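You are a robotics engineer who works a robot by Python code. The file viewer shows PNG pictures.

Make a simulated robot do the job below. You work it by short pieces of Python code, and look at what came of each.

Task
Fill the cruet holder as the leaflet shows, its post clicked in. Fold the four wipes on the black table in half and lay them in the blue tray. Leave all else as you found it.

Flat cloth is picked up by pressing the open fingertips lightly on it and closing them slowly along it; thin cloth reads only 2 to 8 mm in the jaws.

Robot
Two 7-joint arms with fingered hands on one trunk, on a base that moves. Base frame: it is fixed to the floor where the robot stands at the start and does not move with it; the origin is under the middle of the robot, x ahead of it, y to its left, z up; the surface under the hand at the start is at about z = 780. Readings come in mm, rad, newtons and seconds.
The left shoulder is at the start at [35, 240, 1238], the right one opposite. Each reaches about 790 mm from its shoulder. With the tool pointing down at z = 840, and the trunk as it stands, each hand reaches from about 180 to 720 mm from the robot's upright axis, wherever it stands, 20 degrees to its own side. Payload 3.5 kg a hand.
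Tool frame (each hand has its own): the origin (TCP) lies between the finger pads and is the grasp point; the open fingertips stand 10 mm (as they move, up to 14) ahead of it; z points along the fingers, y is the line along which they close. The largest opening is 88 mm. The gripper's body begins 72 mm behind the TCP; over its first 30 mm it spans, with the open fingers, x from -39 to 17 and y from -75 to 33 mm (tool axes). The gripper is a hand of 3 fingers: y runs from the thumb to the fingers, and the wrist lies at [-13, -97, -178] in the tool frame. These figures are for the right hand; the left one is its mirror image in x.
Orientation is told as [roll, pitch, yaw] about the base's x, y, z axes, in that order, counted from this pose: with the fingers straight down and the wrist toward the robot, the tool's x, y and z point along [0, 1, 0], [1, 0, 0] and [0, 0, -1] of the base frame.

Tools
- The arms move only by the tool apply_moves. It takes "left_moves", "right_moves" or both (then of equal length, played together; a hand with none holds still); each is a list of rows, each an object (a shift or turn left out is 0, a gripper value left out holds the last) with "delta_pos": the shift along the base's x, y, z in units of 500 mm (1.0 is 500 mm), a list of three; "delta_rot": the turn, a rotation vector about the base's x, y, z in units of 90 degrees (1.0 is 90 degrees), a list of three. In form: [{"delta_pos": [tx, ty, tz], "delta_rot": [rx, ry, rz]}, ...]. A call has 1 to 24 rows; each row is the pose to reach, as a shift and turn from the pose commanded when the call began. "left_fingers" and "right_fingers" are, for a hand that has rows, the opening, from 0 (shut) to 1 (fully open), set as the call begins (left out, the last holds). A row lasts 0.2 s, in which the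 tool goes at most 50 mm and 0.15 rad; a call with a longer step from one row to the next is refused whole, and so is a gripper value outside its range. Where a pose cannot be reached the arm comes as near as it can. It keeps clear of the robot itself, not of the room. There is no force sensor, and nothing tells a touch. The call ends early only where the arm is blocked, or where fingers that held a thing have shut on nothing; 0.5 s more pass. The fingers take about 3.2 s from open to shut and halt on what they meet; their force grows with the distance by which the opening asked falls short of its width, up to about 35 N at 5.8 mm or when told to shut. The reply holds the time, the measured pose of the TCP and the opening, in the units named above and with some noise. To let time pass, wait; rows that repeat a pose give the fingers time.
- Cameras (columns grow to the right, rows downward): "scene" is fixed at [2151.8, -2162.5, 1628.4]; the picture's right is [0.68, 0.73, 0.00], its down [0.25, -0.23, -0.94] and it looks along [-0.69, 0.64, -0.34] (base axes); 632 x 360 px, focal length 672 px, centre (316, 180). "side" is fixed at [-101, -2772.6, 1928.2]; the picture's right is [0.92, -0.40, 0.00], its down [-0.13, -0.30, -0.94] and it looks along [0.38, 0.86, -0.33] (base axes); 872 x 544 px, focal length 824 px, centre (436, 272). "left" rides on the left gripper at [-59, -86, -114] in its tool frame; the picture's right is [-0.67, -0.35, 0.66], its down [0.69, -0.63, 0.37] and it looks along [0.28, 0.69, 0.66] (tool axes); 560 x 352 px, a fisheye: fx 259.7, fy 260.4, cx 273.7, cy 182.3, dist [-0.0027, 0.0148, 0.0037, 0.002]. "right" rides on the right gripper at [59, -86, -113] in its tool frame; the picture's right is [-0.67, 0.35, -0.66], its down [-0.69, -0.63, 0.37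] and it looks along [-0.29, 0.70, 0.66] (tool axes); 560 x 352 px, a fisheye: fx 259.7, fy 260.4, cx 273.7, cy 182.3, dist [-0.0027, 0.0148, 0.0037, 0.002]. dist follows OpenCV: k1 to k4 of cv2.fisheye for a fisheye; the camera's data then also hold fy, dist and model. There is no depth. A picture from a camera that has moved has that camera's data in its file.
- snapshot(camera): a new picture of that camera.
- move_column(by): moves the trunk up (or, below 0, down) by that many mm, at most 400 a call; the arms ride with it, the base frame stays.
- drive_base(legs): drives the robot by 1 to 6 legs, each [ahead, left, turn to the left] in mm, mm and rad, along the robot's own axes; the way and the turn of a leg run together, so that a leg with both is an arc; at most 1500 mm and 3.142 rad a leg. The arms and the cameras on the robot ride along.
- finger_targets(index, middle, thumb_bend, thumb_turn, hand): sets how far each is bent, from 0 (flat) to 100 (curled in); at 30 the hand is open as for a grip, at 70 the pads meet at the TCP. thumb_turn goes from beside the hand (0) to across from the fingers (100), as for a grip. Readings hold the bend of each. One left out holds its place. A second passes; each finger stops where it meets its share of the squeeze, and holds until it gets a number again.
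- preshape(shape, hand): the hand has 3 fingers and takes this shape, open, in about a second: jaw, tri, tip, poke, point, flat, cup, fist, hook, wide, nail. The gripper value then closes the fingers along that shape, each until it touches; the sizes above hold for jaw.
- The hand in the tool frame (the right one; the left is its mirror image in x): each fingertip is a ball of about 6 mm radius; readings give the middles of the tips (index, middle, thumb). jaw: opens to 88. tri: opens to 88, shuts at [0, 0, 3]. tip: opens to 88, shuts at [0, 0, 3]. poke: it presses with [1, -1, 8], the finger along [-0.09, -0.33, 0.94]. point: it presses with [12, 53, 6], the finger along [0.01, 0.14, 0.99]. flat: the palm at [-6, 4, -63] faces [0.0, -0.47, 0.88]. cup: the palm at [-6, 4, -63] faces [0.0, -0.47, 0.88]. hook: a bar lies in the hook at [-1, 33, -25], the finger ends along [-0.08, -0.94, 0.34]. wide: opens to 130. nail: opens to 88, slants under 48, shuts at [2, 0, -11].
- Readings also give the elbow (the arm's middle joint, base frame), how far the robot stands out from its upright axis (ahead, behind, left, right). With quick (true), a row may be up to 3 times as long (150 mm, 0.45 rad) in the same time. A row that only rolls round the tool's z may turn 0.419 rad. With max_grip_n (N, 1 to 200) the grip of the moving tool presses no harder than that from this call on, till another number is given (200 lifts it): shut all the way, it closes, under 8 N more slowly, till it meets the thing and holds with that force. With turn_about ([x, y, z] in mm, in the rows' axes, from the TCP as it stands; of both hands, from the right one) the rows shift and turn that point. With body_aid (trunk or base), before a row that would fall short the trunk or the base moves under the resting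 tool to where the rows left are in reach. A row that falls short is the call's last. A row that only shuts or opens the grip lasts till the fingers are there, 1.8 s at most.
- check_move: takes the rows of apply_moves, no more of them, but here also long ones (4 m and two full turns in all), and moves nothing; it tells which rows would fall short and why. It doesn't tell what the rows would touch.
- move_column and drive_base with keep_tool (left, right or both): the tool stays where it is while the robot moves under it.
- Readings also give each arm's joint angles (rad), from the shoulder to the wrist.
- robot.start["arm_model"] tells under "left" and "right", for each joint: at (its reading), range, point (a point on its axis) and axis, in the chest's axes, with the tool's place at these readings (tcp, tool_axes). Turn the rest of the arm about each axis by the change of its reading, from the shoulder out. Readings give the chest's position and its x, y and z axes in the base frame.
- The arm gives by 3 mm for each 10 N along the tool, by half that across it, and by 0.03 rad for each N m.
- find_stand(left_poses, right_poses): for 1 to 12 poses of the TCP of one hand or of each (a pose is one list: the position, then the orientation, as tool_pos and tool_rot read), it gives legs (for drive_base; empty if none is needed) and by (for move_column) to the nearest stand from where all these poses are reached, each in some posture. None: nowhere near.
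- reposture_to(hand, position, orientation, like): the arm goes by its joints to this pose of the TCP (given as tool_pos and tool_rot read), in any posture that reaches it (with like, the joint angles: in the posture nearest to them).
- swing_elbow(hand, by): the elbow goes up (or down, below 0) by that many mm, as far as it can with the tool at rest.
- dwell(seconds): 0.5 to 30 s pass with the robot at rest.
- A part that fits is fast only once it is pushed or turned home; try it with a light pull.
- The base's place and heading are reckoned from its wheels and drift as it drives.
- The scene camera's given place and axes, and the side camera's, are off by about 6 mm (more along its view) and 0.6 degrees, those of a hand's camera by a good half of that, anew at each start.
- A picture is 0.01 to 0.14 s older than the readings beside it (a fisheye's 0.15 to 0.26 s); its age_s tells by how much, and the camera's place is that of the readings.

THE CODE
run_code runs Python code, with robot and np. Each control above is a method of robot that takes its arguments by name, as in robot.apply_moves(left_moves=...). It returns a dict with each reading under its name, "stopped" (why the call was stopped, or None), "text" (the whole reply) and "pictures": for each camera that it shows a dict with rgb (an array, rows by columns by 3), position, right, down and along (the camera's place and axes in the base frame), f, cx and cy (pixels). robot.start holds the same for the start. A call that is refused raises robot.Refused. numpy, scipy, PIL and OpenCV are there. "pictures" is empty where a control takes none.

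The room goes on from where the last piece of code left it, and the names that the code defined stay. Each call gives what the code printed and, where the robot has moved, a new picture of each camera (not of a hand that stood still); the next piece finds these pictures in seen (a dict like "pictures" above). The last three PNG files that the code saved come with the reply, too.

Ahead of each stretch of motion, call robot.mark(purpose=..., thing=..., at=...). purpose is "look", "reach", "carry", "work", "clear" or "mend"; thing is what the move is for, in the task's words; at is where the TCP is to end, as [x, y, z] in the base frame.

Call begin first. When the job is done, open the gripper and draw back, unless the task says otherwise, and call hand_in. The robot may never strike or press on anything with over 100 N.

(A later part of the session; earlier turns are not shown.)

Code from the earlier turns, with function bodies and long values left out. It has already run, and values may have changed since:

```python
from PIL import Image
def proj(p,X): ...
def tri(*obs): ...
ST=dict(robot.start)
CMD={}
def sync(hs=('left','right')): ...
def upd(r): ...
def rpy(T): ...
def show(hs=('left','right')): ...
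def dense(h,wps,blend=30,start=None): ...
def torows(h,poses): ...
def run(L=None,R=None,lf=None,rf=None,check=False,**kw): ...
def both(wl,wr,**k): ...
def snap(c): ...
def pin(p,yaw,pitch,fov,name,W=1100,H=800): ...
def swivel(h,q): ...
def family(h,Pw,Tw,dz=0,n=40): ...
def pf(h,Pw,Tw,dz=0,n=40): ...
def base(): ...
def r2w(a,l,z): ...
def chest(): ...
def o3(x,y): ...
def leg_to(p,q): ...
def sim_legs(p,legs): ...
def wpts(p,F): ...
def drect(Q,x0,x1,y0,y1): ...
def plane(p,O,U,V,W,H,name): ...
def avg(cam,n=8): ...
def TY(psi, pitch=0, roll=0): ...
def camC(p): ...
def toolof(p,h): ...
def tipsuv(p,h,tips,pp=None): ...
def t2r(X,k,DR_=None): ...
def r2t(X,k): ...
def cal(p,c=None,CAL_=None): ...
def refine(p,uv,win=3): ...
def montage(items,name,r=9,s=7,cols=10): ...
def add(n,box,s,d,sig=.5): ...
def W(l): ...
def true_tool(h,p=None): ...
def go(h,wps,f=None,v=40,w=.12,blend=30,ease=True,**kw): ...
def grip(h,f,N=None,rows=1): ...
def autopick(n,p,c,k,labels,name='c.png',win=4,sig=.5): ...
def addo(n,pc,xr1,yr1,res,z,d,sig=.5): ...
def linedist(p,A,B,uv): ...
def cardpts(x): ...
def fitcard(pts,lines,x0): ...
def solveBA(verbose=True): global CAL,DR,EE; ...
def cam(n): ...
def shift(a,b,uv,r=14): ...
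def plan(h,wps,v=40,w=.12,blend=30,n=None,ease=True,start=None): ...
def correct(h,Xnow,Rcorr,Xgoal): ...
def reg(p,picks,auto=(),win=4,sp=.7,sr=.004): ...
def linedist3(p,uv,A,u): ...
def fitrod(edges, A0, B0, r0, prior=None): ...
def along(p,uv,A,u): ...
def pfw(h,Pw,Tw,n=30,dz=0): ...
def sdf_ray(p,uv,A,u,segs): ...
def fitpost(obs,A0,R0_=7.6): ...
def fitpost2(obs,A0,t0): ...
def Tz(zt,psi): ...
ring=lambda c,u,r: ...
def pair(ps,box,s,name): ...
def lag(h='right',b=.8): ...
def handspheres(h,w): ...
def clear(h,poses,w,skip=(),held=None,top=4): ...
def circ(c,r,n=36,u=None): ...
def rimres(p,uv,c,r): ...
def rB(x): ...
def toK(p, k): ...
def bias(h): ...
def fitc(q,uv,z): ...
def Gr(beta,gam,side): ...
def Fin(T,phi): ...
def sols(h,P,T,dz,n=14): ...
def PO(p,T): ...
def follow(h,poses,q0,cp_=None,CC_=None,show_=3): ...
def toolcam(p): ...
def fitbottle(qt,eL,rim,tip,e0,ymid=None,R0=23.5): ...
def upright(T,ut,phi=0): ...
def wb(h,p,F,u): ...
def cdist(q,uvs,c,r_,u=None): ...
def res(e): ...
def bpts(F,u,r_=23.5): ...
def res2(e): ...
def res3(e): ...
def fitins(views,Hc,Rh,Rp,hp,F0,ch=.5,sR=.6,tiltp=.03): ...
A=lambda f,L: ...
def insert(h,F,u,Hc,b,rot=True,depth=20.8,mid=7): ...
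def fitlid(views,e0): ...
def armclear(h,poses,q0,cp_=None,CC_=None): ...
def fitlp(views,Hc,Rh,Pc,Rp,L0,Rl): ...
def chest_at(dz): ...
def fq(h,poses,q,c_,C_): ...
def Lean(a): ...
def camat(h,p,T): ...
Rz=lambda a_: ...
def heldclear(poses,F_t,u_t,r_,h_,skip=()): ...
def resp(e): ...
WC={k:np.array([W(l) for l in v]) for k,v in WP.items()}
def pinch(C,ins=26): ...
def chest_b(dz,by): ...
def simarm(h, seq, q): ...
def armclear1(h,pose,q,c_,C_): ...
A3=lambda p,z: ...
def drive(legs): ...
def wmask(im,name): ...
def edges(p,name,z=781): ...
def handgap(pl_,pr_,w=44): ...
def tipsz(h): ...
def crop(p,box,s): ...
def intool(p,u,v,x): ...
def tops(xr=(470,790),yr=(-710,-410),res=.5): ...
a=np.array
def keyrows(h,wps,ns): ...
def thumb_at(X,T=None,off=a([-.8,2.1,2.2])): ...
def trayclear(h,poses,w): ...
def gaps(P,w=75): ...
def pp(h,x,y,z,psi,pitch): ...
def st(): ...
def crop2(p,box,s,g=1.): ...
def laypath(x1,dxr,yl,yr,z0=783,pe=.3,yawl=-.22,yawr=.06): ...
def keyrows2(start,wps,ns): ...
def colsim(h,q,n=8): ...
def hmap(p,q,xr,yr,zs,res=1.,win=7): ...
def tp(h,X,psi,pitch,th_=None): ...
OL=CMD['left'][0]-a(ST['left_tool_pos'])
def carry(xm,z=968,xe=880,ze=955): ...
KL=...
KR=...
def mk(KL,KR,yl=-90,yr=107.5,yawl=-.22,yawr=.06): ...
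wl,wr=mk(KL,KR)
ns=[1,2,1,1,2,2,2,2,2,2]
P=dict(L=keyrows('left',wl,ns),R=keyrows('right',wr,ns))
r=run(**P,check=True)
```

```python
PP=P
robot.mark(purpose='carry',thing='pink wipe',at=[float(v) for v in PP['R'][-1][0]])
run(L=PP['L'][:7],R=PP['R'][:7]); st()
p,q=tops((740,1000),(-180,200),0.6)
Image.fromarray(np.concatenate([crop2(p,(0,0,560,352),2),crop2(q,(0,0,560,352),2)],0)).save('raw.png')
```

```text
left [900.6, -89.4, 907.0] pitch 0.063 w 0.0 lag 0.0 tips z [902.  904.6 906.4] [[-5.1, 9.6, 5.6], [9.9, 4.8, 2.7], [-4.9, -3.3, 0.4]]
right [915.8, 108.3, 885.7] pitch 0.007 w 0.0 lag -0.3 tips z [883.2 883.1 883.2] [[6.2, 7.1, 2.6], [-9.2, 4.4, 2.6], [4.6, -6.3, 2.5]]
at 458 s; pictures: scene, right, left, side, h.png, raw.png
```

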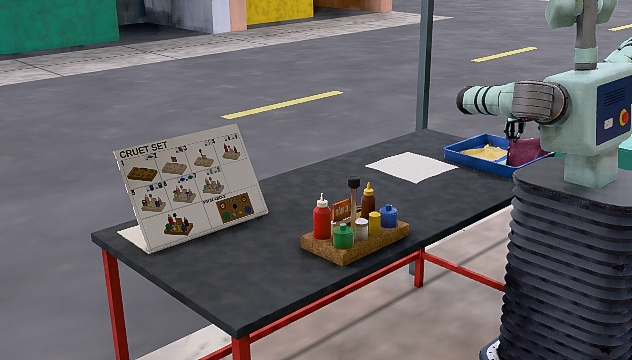

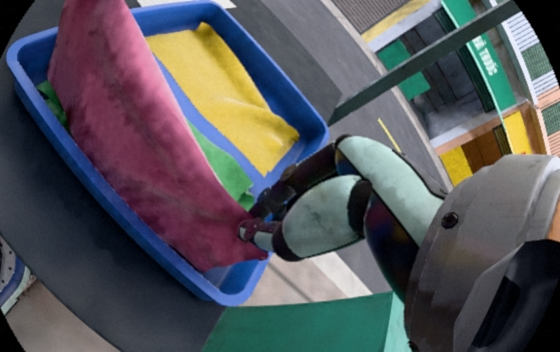

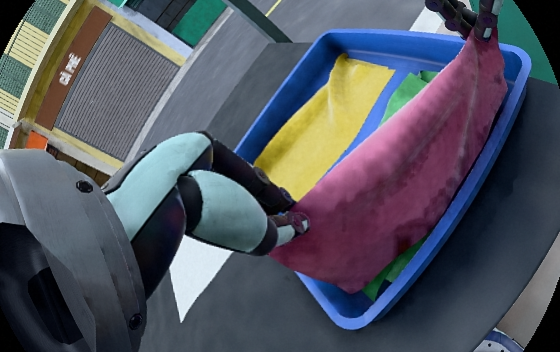

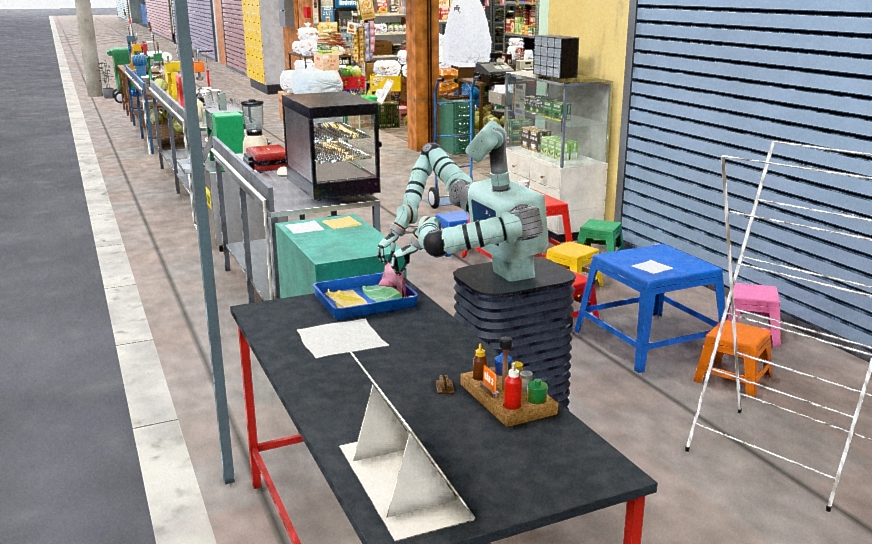

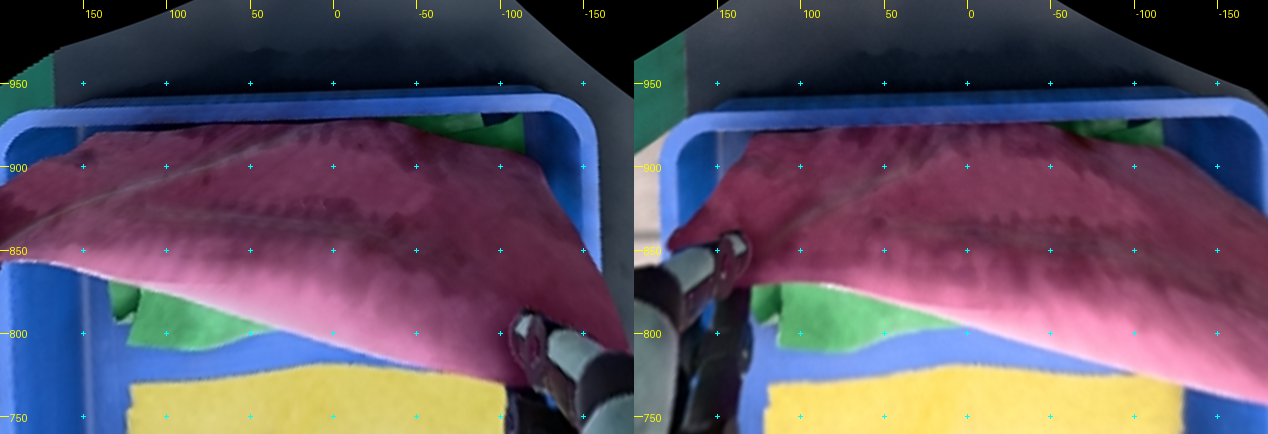

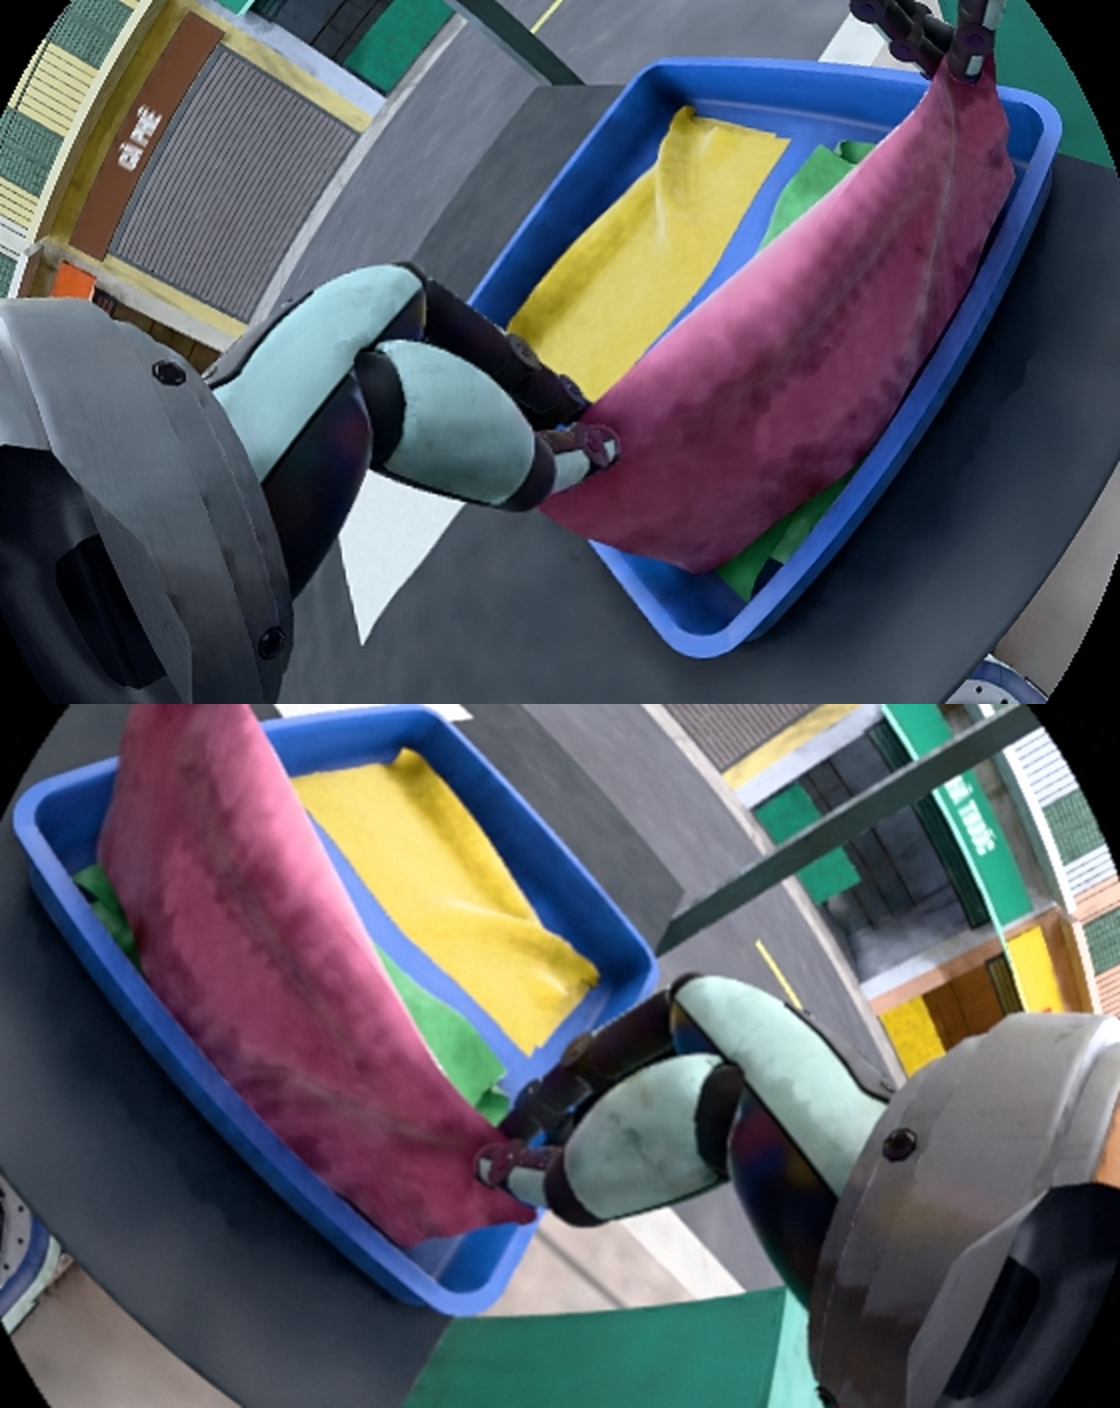

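```python
d,s_=avg('side',6),avg('scene',6)
Image.fromarray(np.concatenate([crop2(d,(360,240,430,310),10,.8),crop2(s_,(490,115,560,185),10,.8)],1)).save('ds.png')
Image.fromarray(np.concatenate([crop2(p,(430,0,550,140),6,.6),crop2(q,(160,180,280,320),6,.6)],1)).save('raw.png')
pc,qc=cal(p),cal(q)
print(tri((pc,508,86),(qc,203,272))); print(tri((pc,354,286),(qc,50,82)))
```

```text
(array([931.43, 119.56, 811.98]), [0.056240270527777324, 0.056240270527756965])
(array([ 906.58, -119.64,  772.95]), [3.02776770973197, 3.0277677097319518])
at 458 s; pictures: ds.png, raw.png
```

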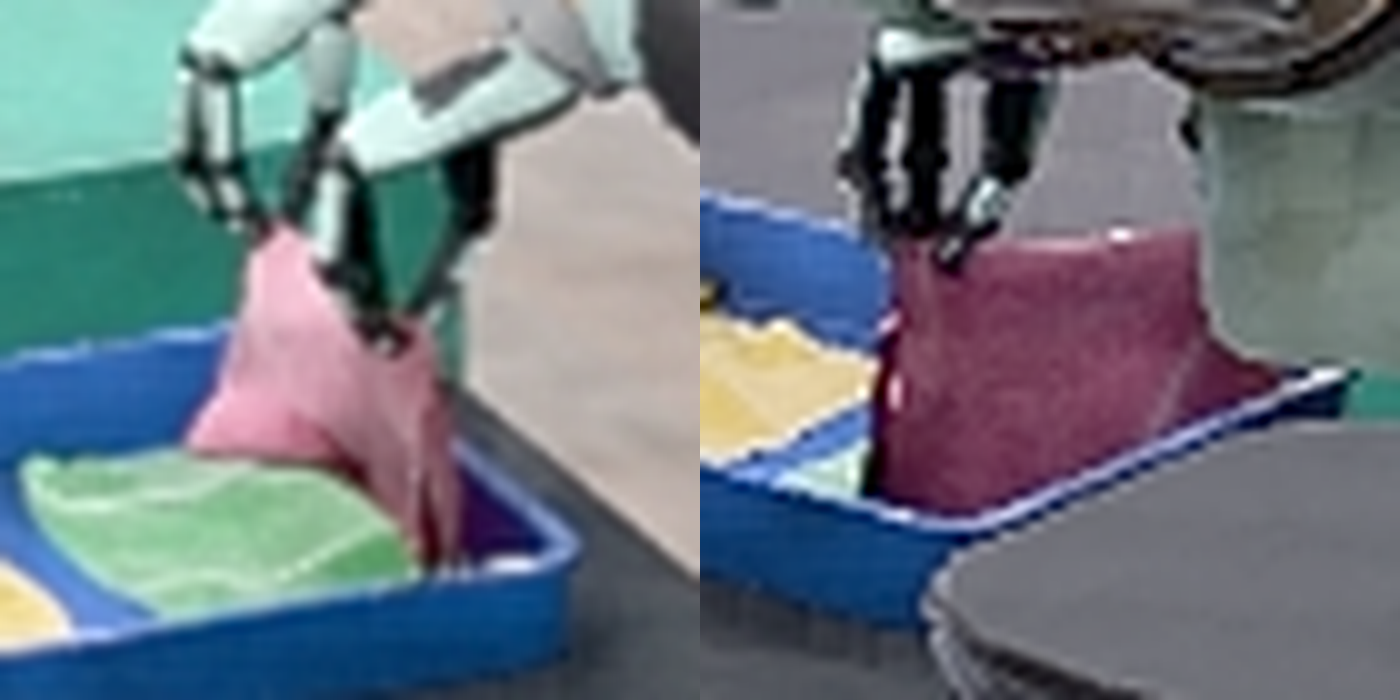

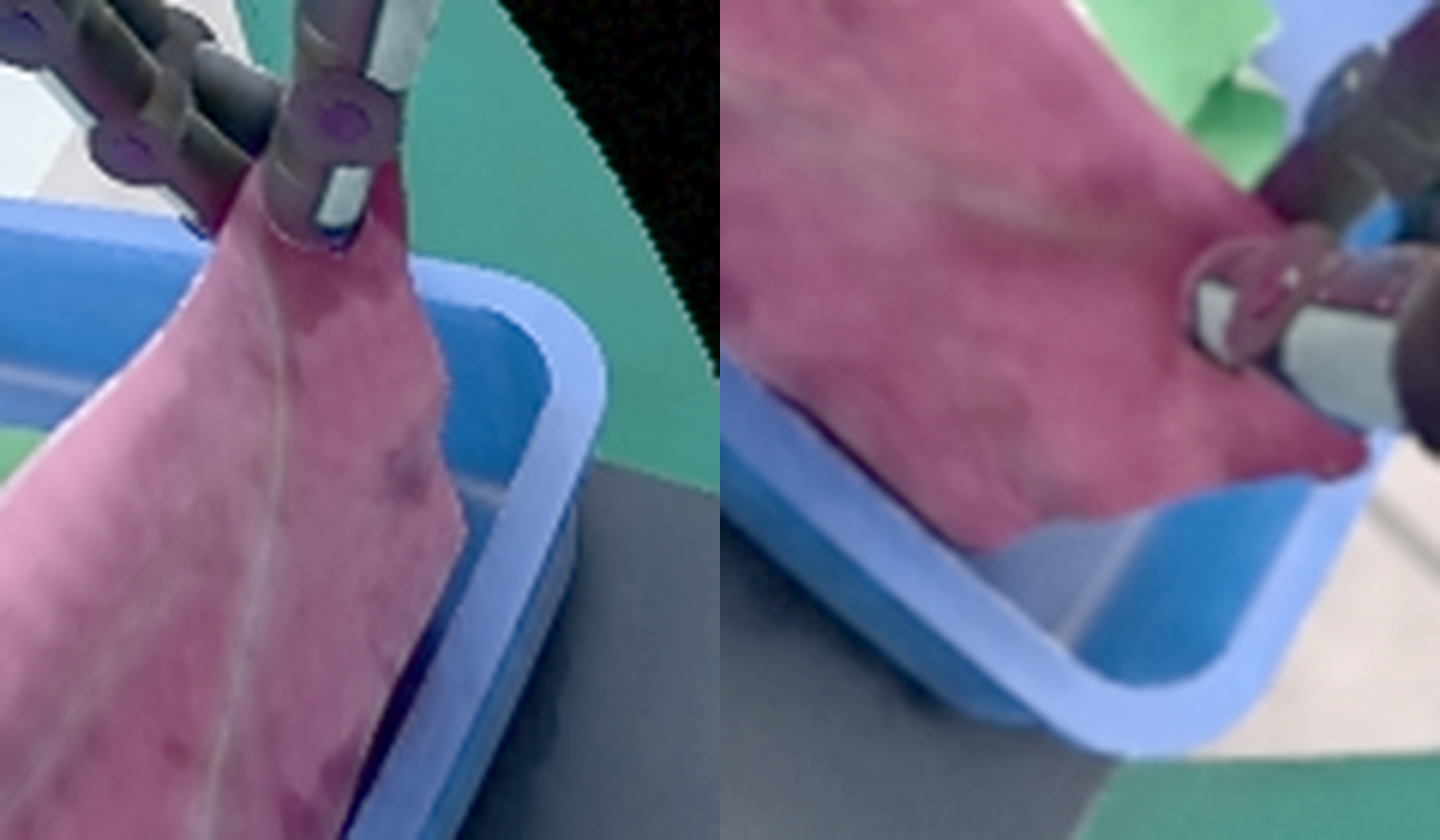

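```python
def edge3d(pa,A,pb,B):
    B=np.array(B,float); Bd=np.concatenate([np.linspace(B[i],B[i+1],20) for i in range(len(B)-1)])
    for u in A:
        res=[tri((pa,*u),(pb,*b)) for b in Bd]; k=int(np.argmin([r_[1][0] for r_ in res])); print(np.round(u,1),Bd[k].round(1),res[k][0].round(1),round(res[k][1][0],1))
A=[(430+u/6,v/6) for u,v in [(405,160),(408,260),(447,380),(443,440),(467,530),(420,640)]]
B=[(160+(u-720)/6,180+v/6) for u,v in [(1368,460),(1330,480),(1230,485),(1140,510),(1050,520),(985,550),(900,500),(780,400)]]
edge3d(pc,A,qc,B)
print(proj(qc,[[922,132,784],[930,125,784],[935,120,800]]),proj(pc,[[922,132,784],[930,125,784],[935,120,800]]))
```

```text
[497.5  26.7] [256.4 260.3] [925.9 124.4 873.7] 0.1
[498.   43.3] [241.8 261.7] [924.2 123.9 856.7] 0.0
[504.5  63.3] [220.5 266.1] [930.3 118.6 840.8] 0.0
[503.8  73.3] [214.4 266.9] [927.9 119.9 826.8] 0.1
[507.8  88.3] [197.5 267.7] [934.4 112.  818.1] 0.0
[500.  106.7] [185.8 259.8] [927.6 105.9 795.4] 0.0
[[204.78 276.01]
 [194.64 277.54]
 [194.94 276.71]] [[505.07  93.33]
 [509.59 100.77]
 [512.01  95.46]]
at 458 s; pictures: none, as the robot has not moved
```

```python
KL=[(896,897,.08),(872,886,.11),(849,867,.15),(827,843,.19),(808,822,.24),(794,811,.28)]
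KR=[(909,877,.03),(886,866,.08),(865,848,.14),(847,829,.19),(834,817,.24),(826,812,.28)]
wl,wr=mk(KL,KR,yl=-89,yr=106); ns=[1,2,2,2,2,2]
P=dict(L=keyrows('left',wl,ns),R=keyrows('right',wr,ns))
print([round(float(np.linalg.norm(l[0]-r[0]))) for l,r in zip(P['L'],P['R'])]); trayclear('left',P['L'],30); trayclear('right',P['R'],30)
robot.mark(purpose='carry',thing='pink wipe',at=[float(v) for v in P['R'][-1][0]])
run(**P); st()
p,q=tops((740,1000),(-180,200),0.6)
Image.fromarray(np.concatenate([crop2(p,(0,0,560,352),2),crop2(q,(0,0,560,352),2)],0)).save('raw.png')
d,s_=avg('side',4),avg('scene',4)
Image.fromarray(np.concatenate([crop2(d,(350,240,420,310),10,.8),crop2(s_,(480,115,550,185),10,.8)],1)).save('ds.png')
```

```text
[197, 197, 197, 197, 197, 197, 197, 197, 197, 198, 198]
left tray wall (27, 10, [-0.0, -31.0, -30.0, 11.0])
right tray wall (31, 10, [-9.0, 25.0, -6.0, 7.0])
left [794.5, -92.1, 811.2] pitch 0.281 w 0.0 lag 0.2 tips z [808.5 809.9 809.9] [[-5.1, 9.6, 5.6], [9.9, 4.8, 2.7], [-4.9, -3.3, 0.4]]
right [826.5, 104.0, 811.2] pitch 0.283 w 0.0 lag -0.8 tips z [810.7 809.9 807. ] [[6.2, 7.1, 2.6], [-9.2, 4.4, 2.6], [4.6, -6.3, 2.5]]
at 461 s; pictures: scene, right, left, side, h.png, raw.png, ds.png
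```

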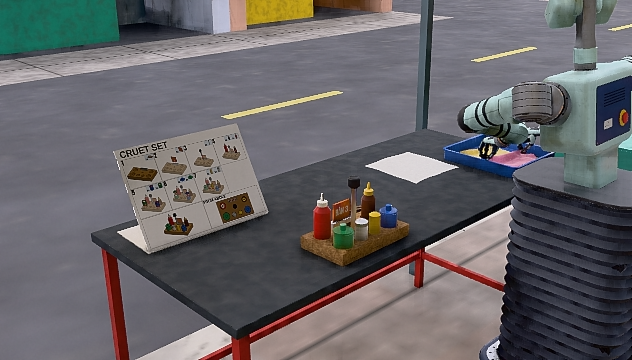

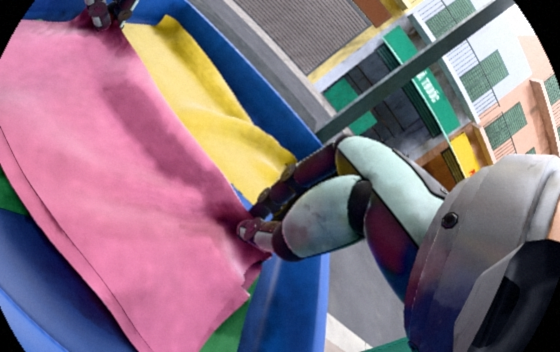

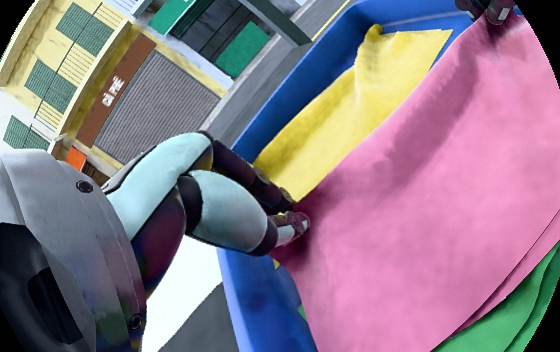

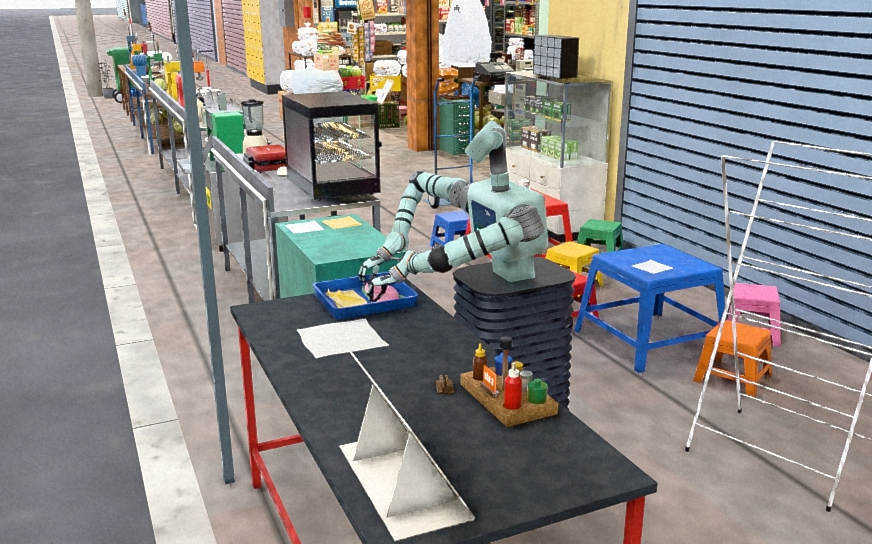

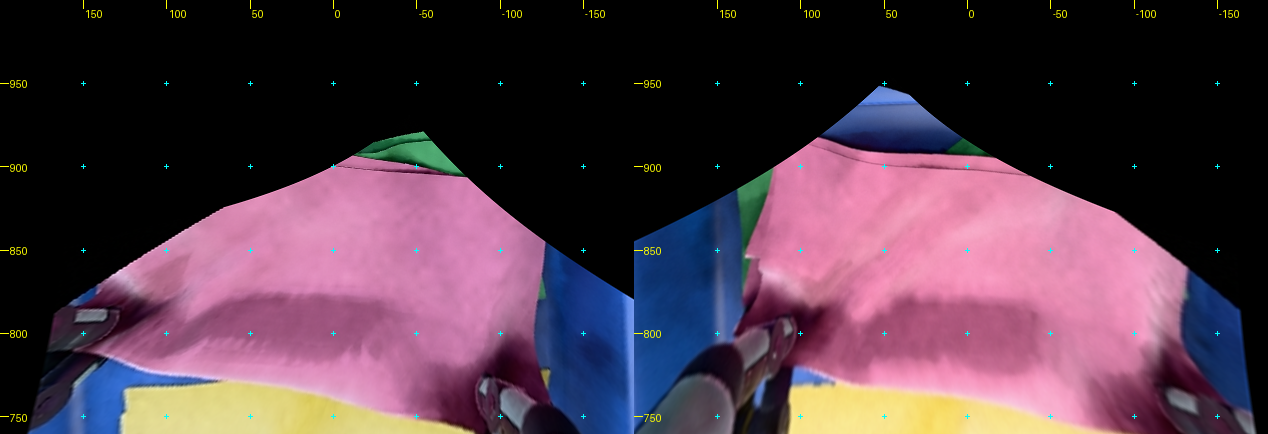

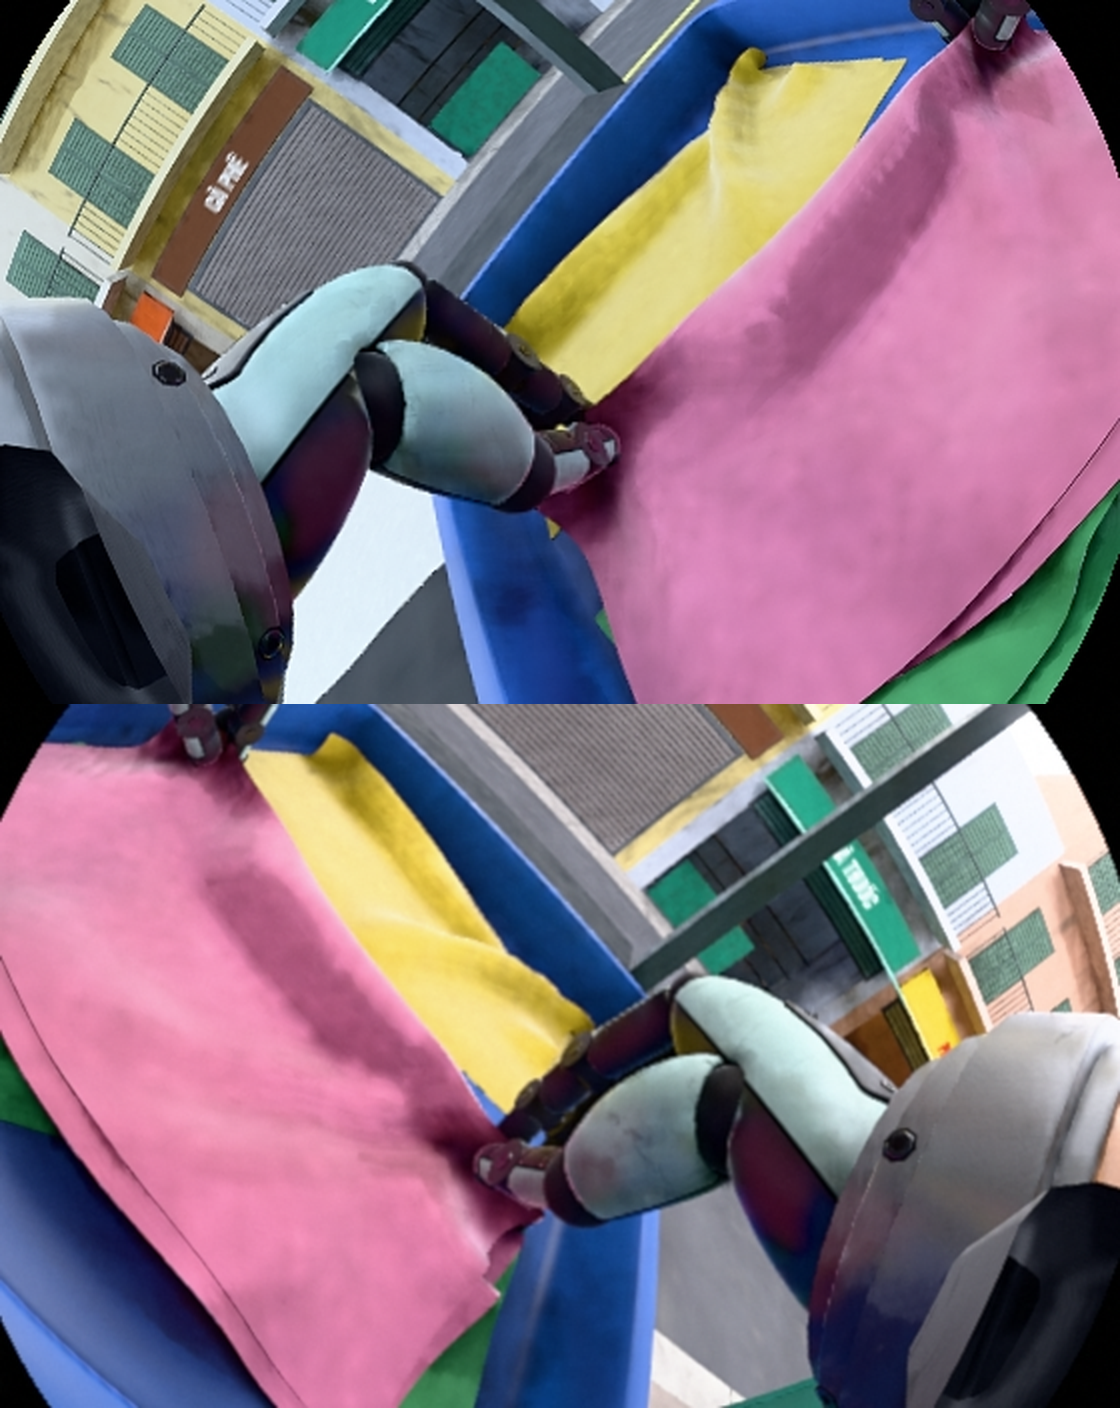

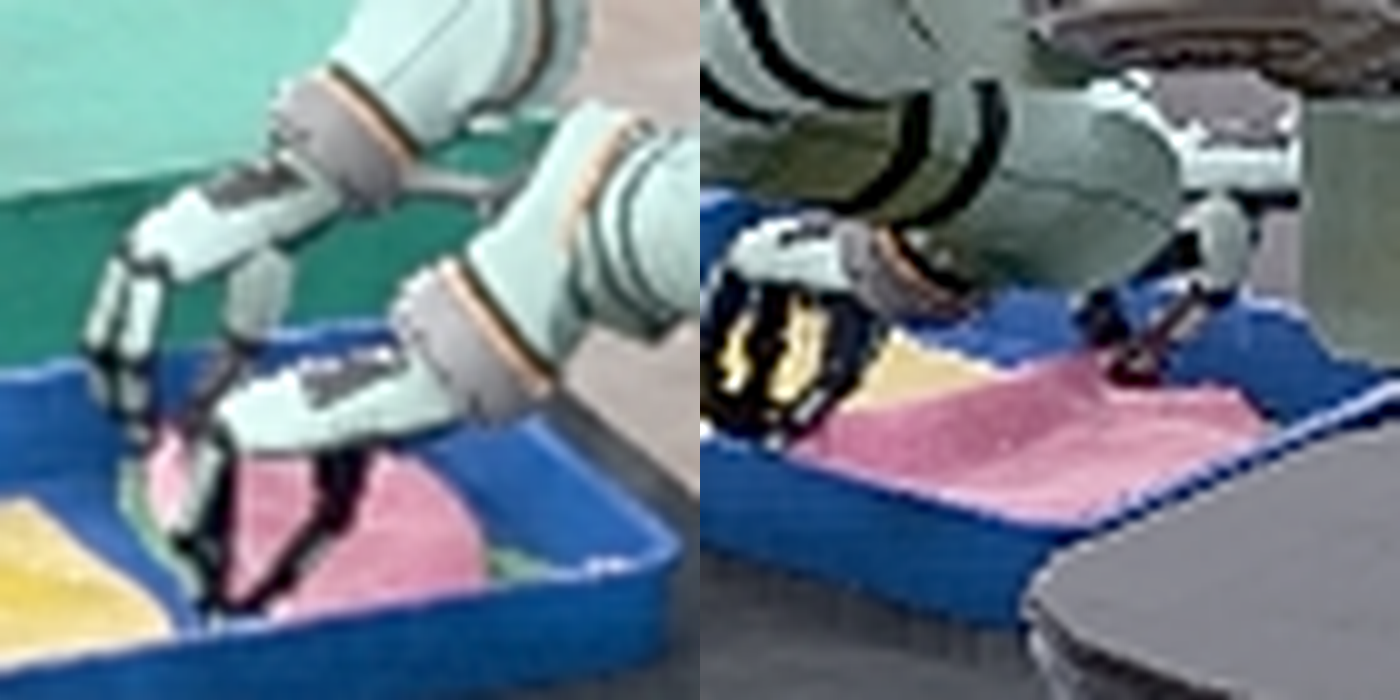

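```python
wl,wr=mk([(792,809,.29)],[(816,811,.29)],yl=-89.5,yr=106.5)
P=dict(L=keyrows('left',wl,[2]),R=keyrows('right',wr,[2])); run(**P)
wl,wr=mk([(790,811,.29),(784,850,.25)],[(814,813,.29),(808,850,.25)],yl=-89.5,yr=106.5)
P=dict(L=keyrows('left',wl,[4,3]),R=keyrows('right',wr,[4,3]))
robot.mark(purpose='clear',thing='pink wipe',at=[float(v) for v in P['R'][-1][0]])
run(**P,lf=.3,rf=.3); st(); print(ST['left_shape'],ST['right_shape'])
p,q=tops((740,1000),(-180,200),0.6)
Image.fromarray(np.concatenate([crop2(p,(0,0,560,352),2),crop2(q,(0,0,560,352),2)],0)).save('raw.png')
```

```text
left [784.0, -92.8, 850.7] pitch 0.258 w 27.4 lag 0.7 tips z [852.6 852.9 843.7] [[-5.4, 18.6, 2.9], [9.7, 19.3, 2.8], [-0.1, -20.8, 1.8]]
right [807.8, 103.7, 850.0] pitch 0.251 w 29.2 lag 0.0 tips z [852.1 851.8 843.1] [[5.8, 18.8, 2.7], [-8.2, 18.6, 2.9], [-0.4, -21.2, 1.7]]
jaw jaw
at 464 s; pictures: scene, right, left, side, h.png, raw.png
```

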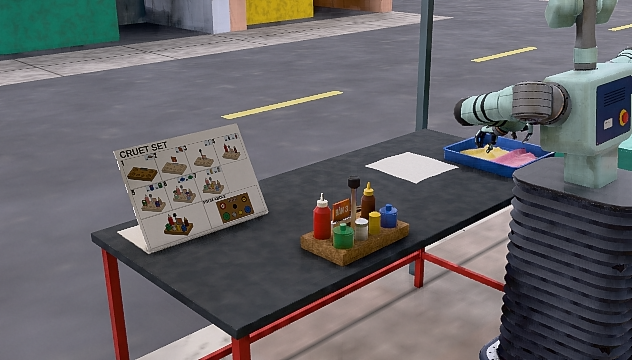

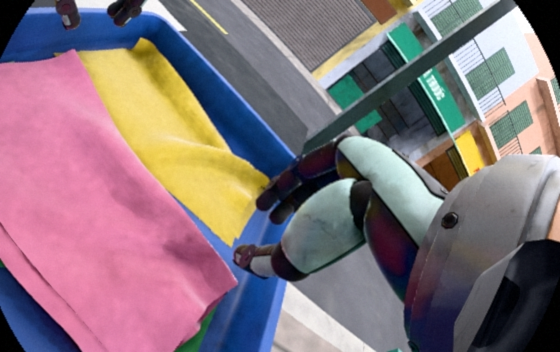

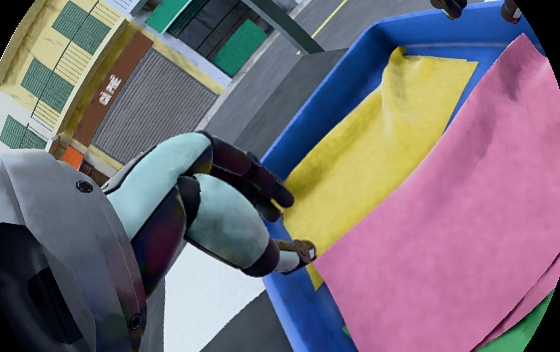

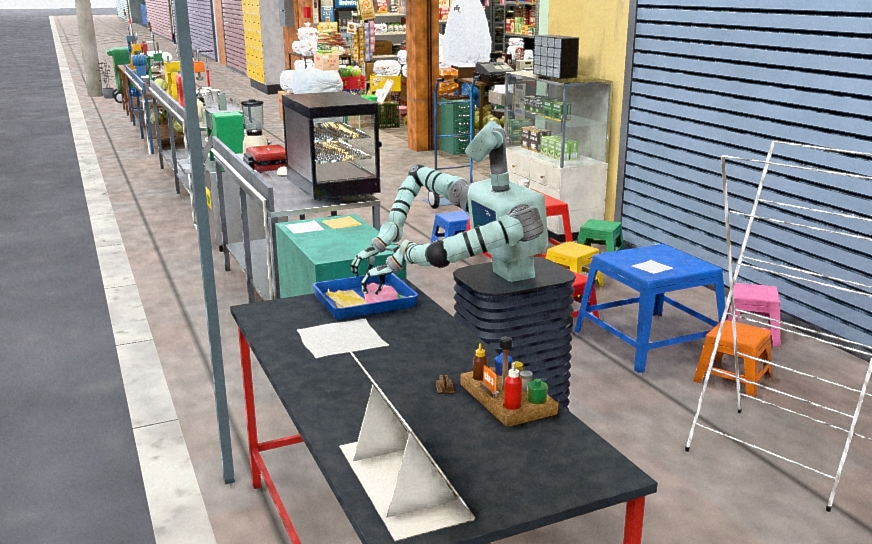

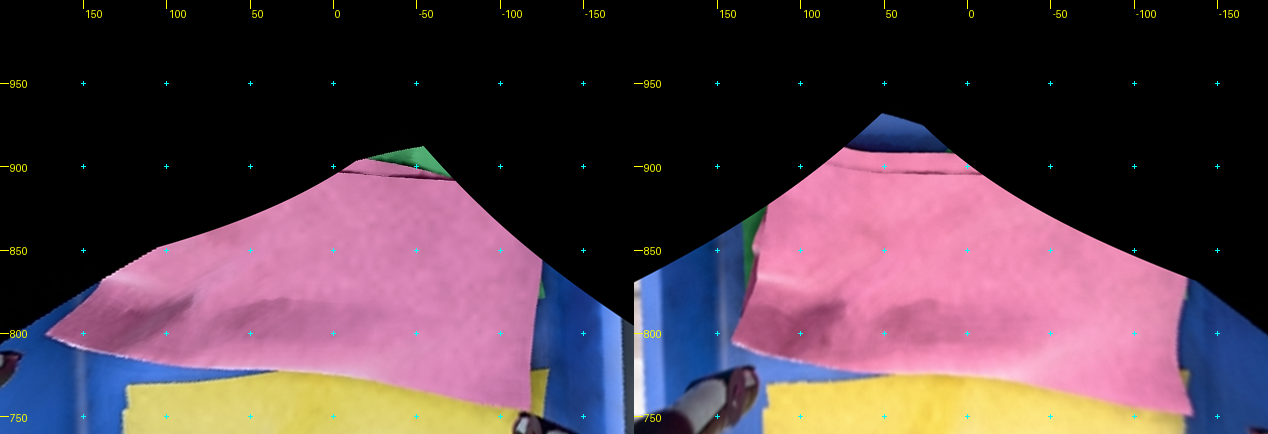

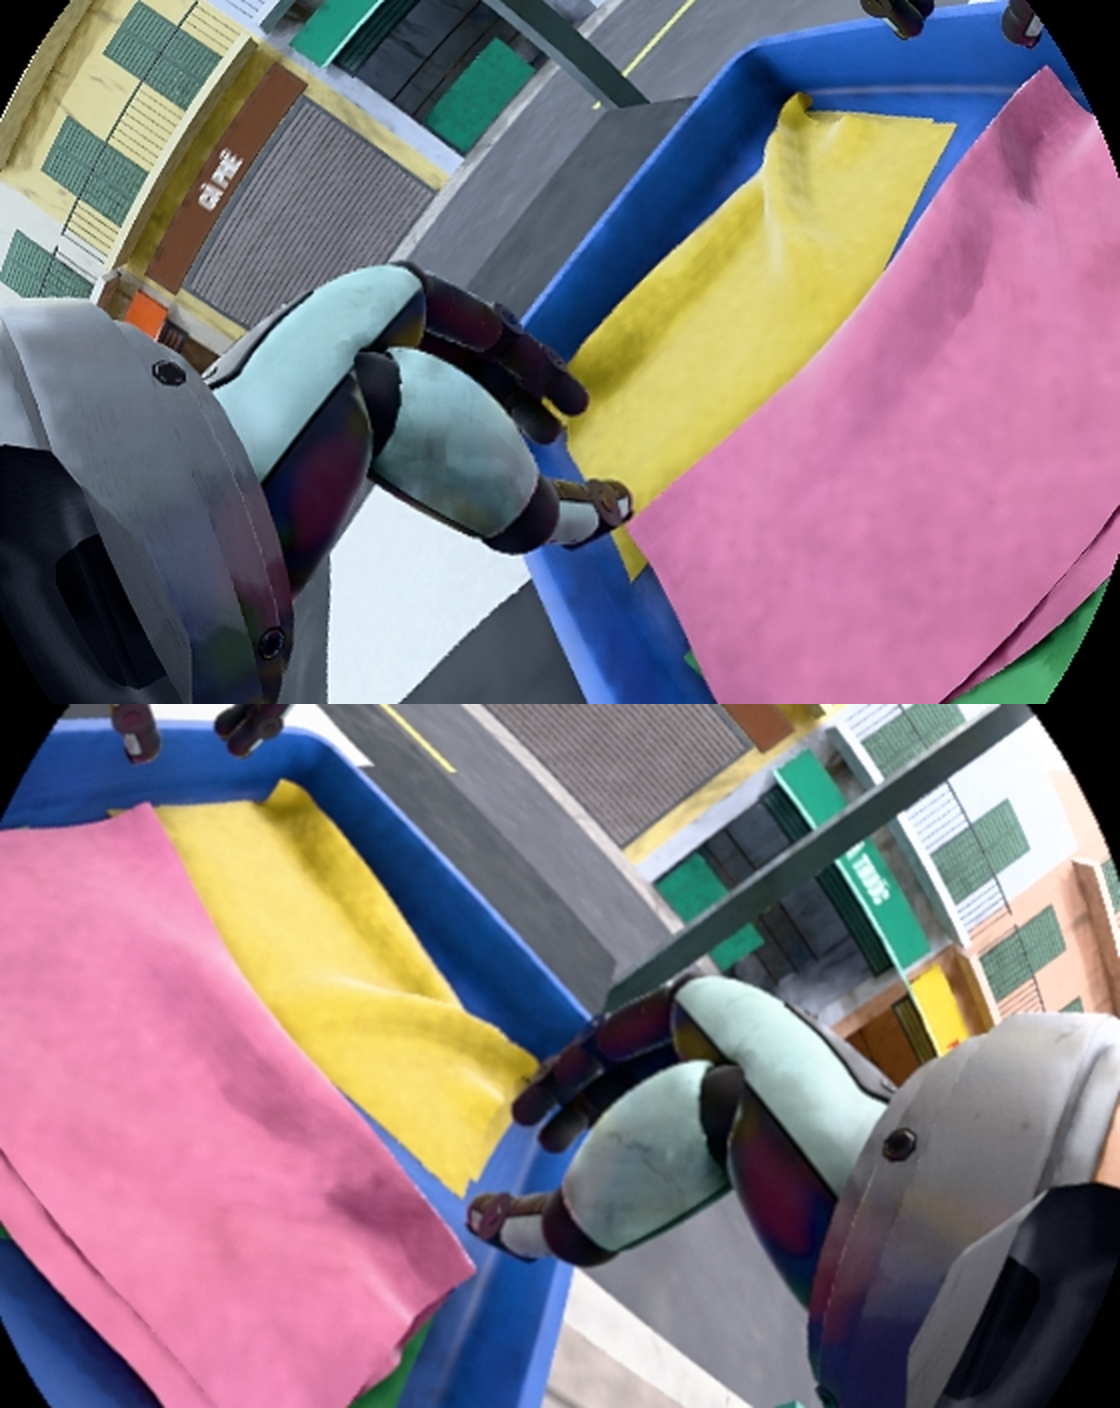

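```python
print(WC if not isinstance(WC,dict) else WC['white'])
OL=CMD['left'][0]-a(ST['left_tool_pos']); OR=CMD['right'][0]-a(ST['right_tool_pos']); print(OL,OR)
wl=[pp('left',770,-130,885,-.2,.2),pp('left',660,-380,870,-.08,.1),pp('left',587,-394,805,-.07,.04),pp('left',587,-394,789,-.07,.04)]
wr=[pp('right',790,68,885,.05,.2),pp('right',660,-181,870,.02,.1),pp('right',585,-194,805,.02,.025),pp('right',585,-194,789,.02,.025)]
P=dict(L=keyrows('left',wl,[2,6,3,2]),R=keyrows('right',wr,[2,6,3,2])); print(gaps(P,50))
cp,CC=chest(); follow('left',P['L'],ST['left_joint angles'],show_=3); follow('right',P['R'],ST['right_joint angles'],show_=3)
r=run(**P,check=True); print(ST['chest position'],ST['stands out'])
```

```text
[[ 482.09 -419.09  780.48]
 [ 735.88 -418.46  780.48]
 [ 732.38 -168.2   780.56]
 [ 479.34 -168.35  780.73]]
[ 0.98  1.01 -1.52] [0.01 1.3  0.38]
[53, 51, 48, 44, 41, 38, 35, 32, 32, 32, 31, 31, 31]
0 [ 1.48  0.07 -1.5   1.42  0.9  -1.61  2.14] 0.0 0.0 dq 0.06 sw 93 [ 918. -426. 1085.]
3 [ 1.45  0.39 -1.47  1.61  0.96 -1.53  2.04] 0.0 0.0 dq 0.12 sw 95 [ 903. -517. 1103.]
6 [ 1.41  0.68 -1.47  1.61  0.96 -1.27  1.81] 0.0 0.0 dq 0.1 sw 98 [ 918. -605. 1118.]
9 [ 1.38  0.61 -1.49  1.2   1.03 -0.95  1.46] 0.1 0.0 dq 0.2 sw 100 [ 916. -587. 1100.]
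12 [ 1.34  0.46 -1.51  0.89  1.09 -0.79  1.25] 0.2 0.0 dq 0.03 sw 100 [ 914. -550. 1077.]
0 [ 0.78  1.67 -1.25  2.17  0.32 -0.69  1.8 ] 0.0 0.0 dq 0.21 sw 113 [1110.  264. 1186.]
3 [ 1.03  1.35 -1.26  2.1   0.74 -1.08  1.71] 0.0 0.0 dq 0.15 sw 100 [1026.  227. 1141.]
6 [ 1.22  0.89 -1.29  1.77  0.93 -1.31  1.73] 0.0 0.0 dq 0.15 sw 92 [ 934.  127. 1100.]
9 [ 1.29  0.57 -1.32  1.2   0.99 -1.11  1.47] 0.1 0.0 dq 0.22 sw 90 [ 902.   33. 1077.]
12 [ 1.29  0.41 -1.33  0.86  1.02 -0.93  1.27] 0.2 0.0 dq 0.03 sw 90 [ 902.  -11. 1061.]
every row is in reach
left fingertips at the last pose, as now bent (base frame): [[568.0, -388.0, 786.0], [568.0, -402.0, 786.0], [607.0, -394.0, 786.0]]
right fingertips at the last pose, as now bent (base frame): [[567.0, -199.0, 786.0], [566.0, -185.0, 786.0], [605.0, -192.0, 786.0]]
[1249.7, -261.9, 1161.5] [520.0, 250.0, 310.0, 610.0]
at 464 s; pictures: scene, side
```

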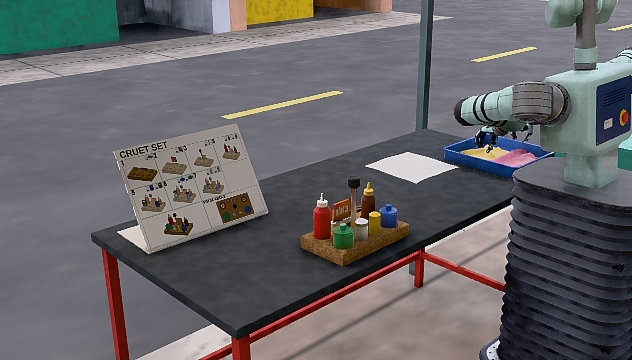

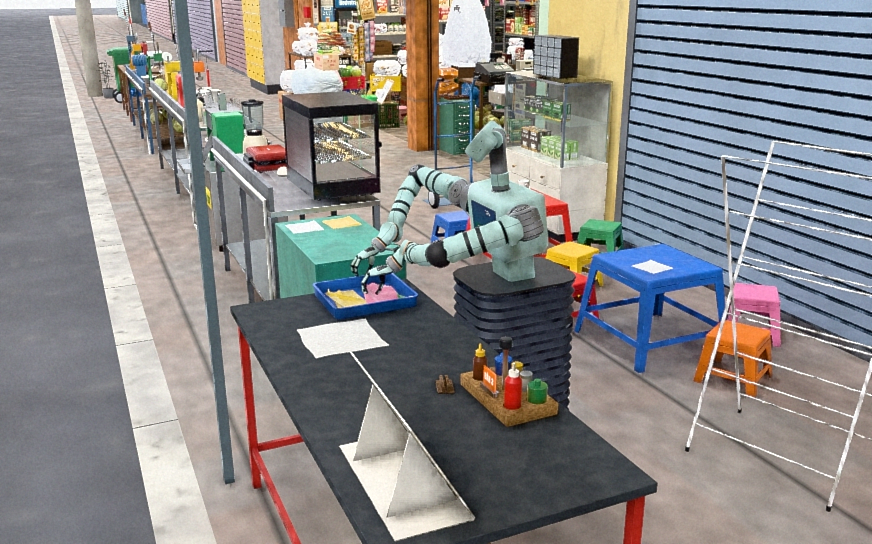

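```python
wl=[pp('left',775,-110,880,-.2,.22),pp('left',730,-330,895,-.1,.12),pp('left',680,-393,880,-.07,.08)]
n=len(plan('left',wl,v=44)); L=plan('left',wl,n=n)
wr=[pp('right',795,88,880,.05,.22),pp('right',730,-131,895,.02,.12),pp('right',678,-194,880,.02,.08)]
P=dict(L=L,R=plan('right',wr,n=n)); print(n,gaps(P,30)); trayclear('left',P['L'],30); trayclear('right',P['R'],30)
robot.mark(purpose='reach',thing='white wipe',at=[585.,-194.,790.])
run(**P); st()
p,q=tops((450,790),(-450,-130),0.5)
```

```text
10 [53, 49, 47, 42, 39, 36, 34, 32, 31, 31]
left tray wall (42, 0, [-0.0, -21.0, 2.0, 7.0])
right tray wall (56, 7, [0.0, -21.0, 2.0, 7.0])
left [680.4, -392.4, 879.5] pitch 0.085 w 27.4 lag -0.5 tips z [878.2 878.3 875.9] [[-5.4, 18.6, 2.9], [9.7, 19.3, 2.8], [-0.1, -20.8, 1.8]]
right [677.9, -192.9, 879.7] pitch 0.079 w 29.2 lag -0.3 tips z [878.5 878.3 876.3] [[5.8, 18.8, 2.7], [-8.2, 18.6, 2.9], [-0.4, -21.2, 1.7]]
at 467 s; pictures: scene, right, left, side, h.png
```

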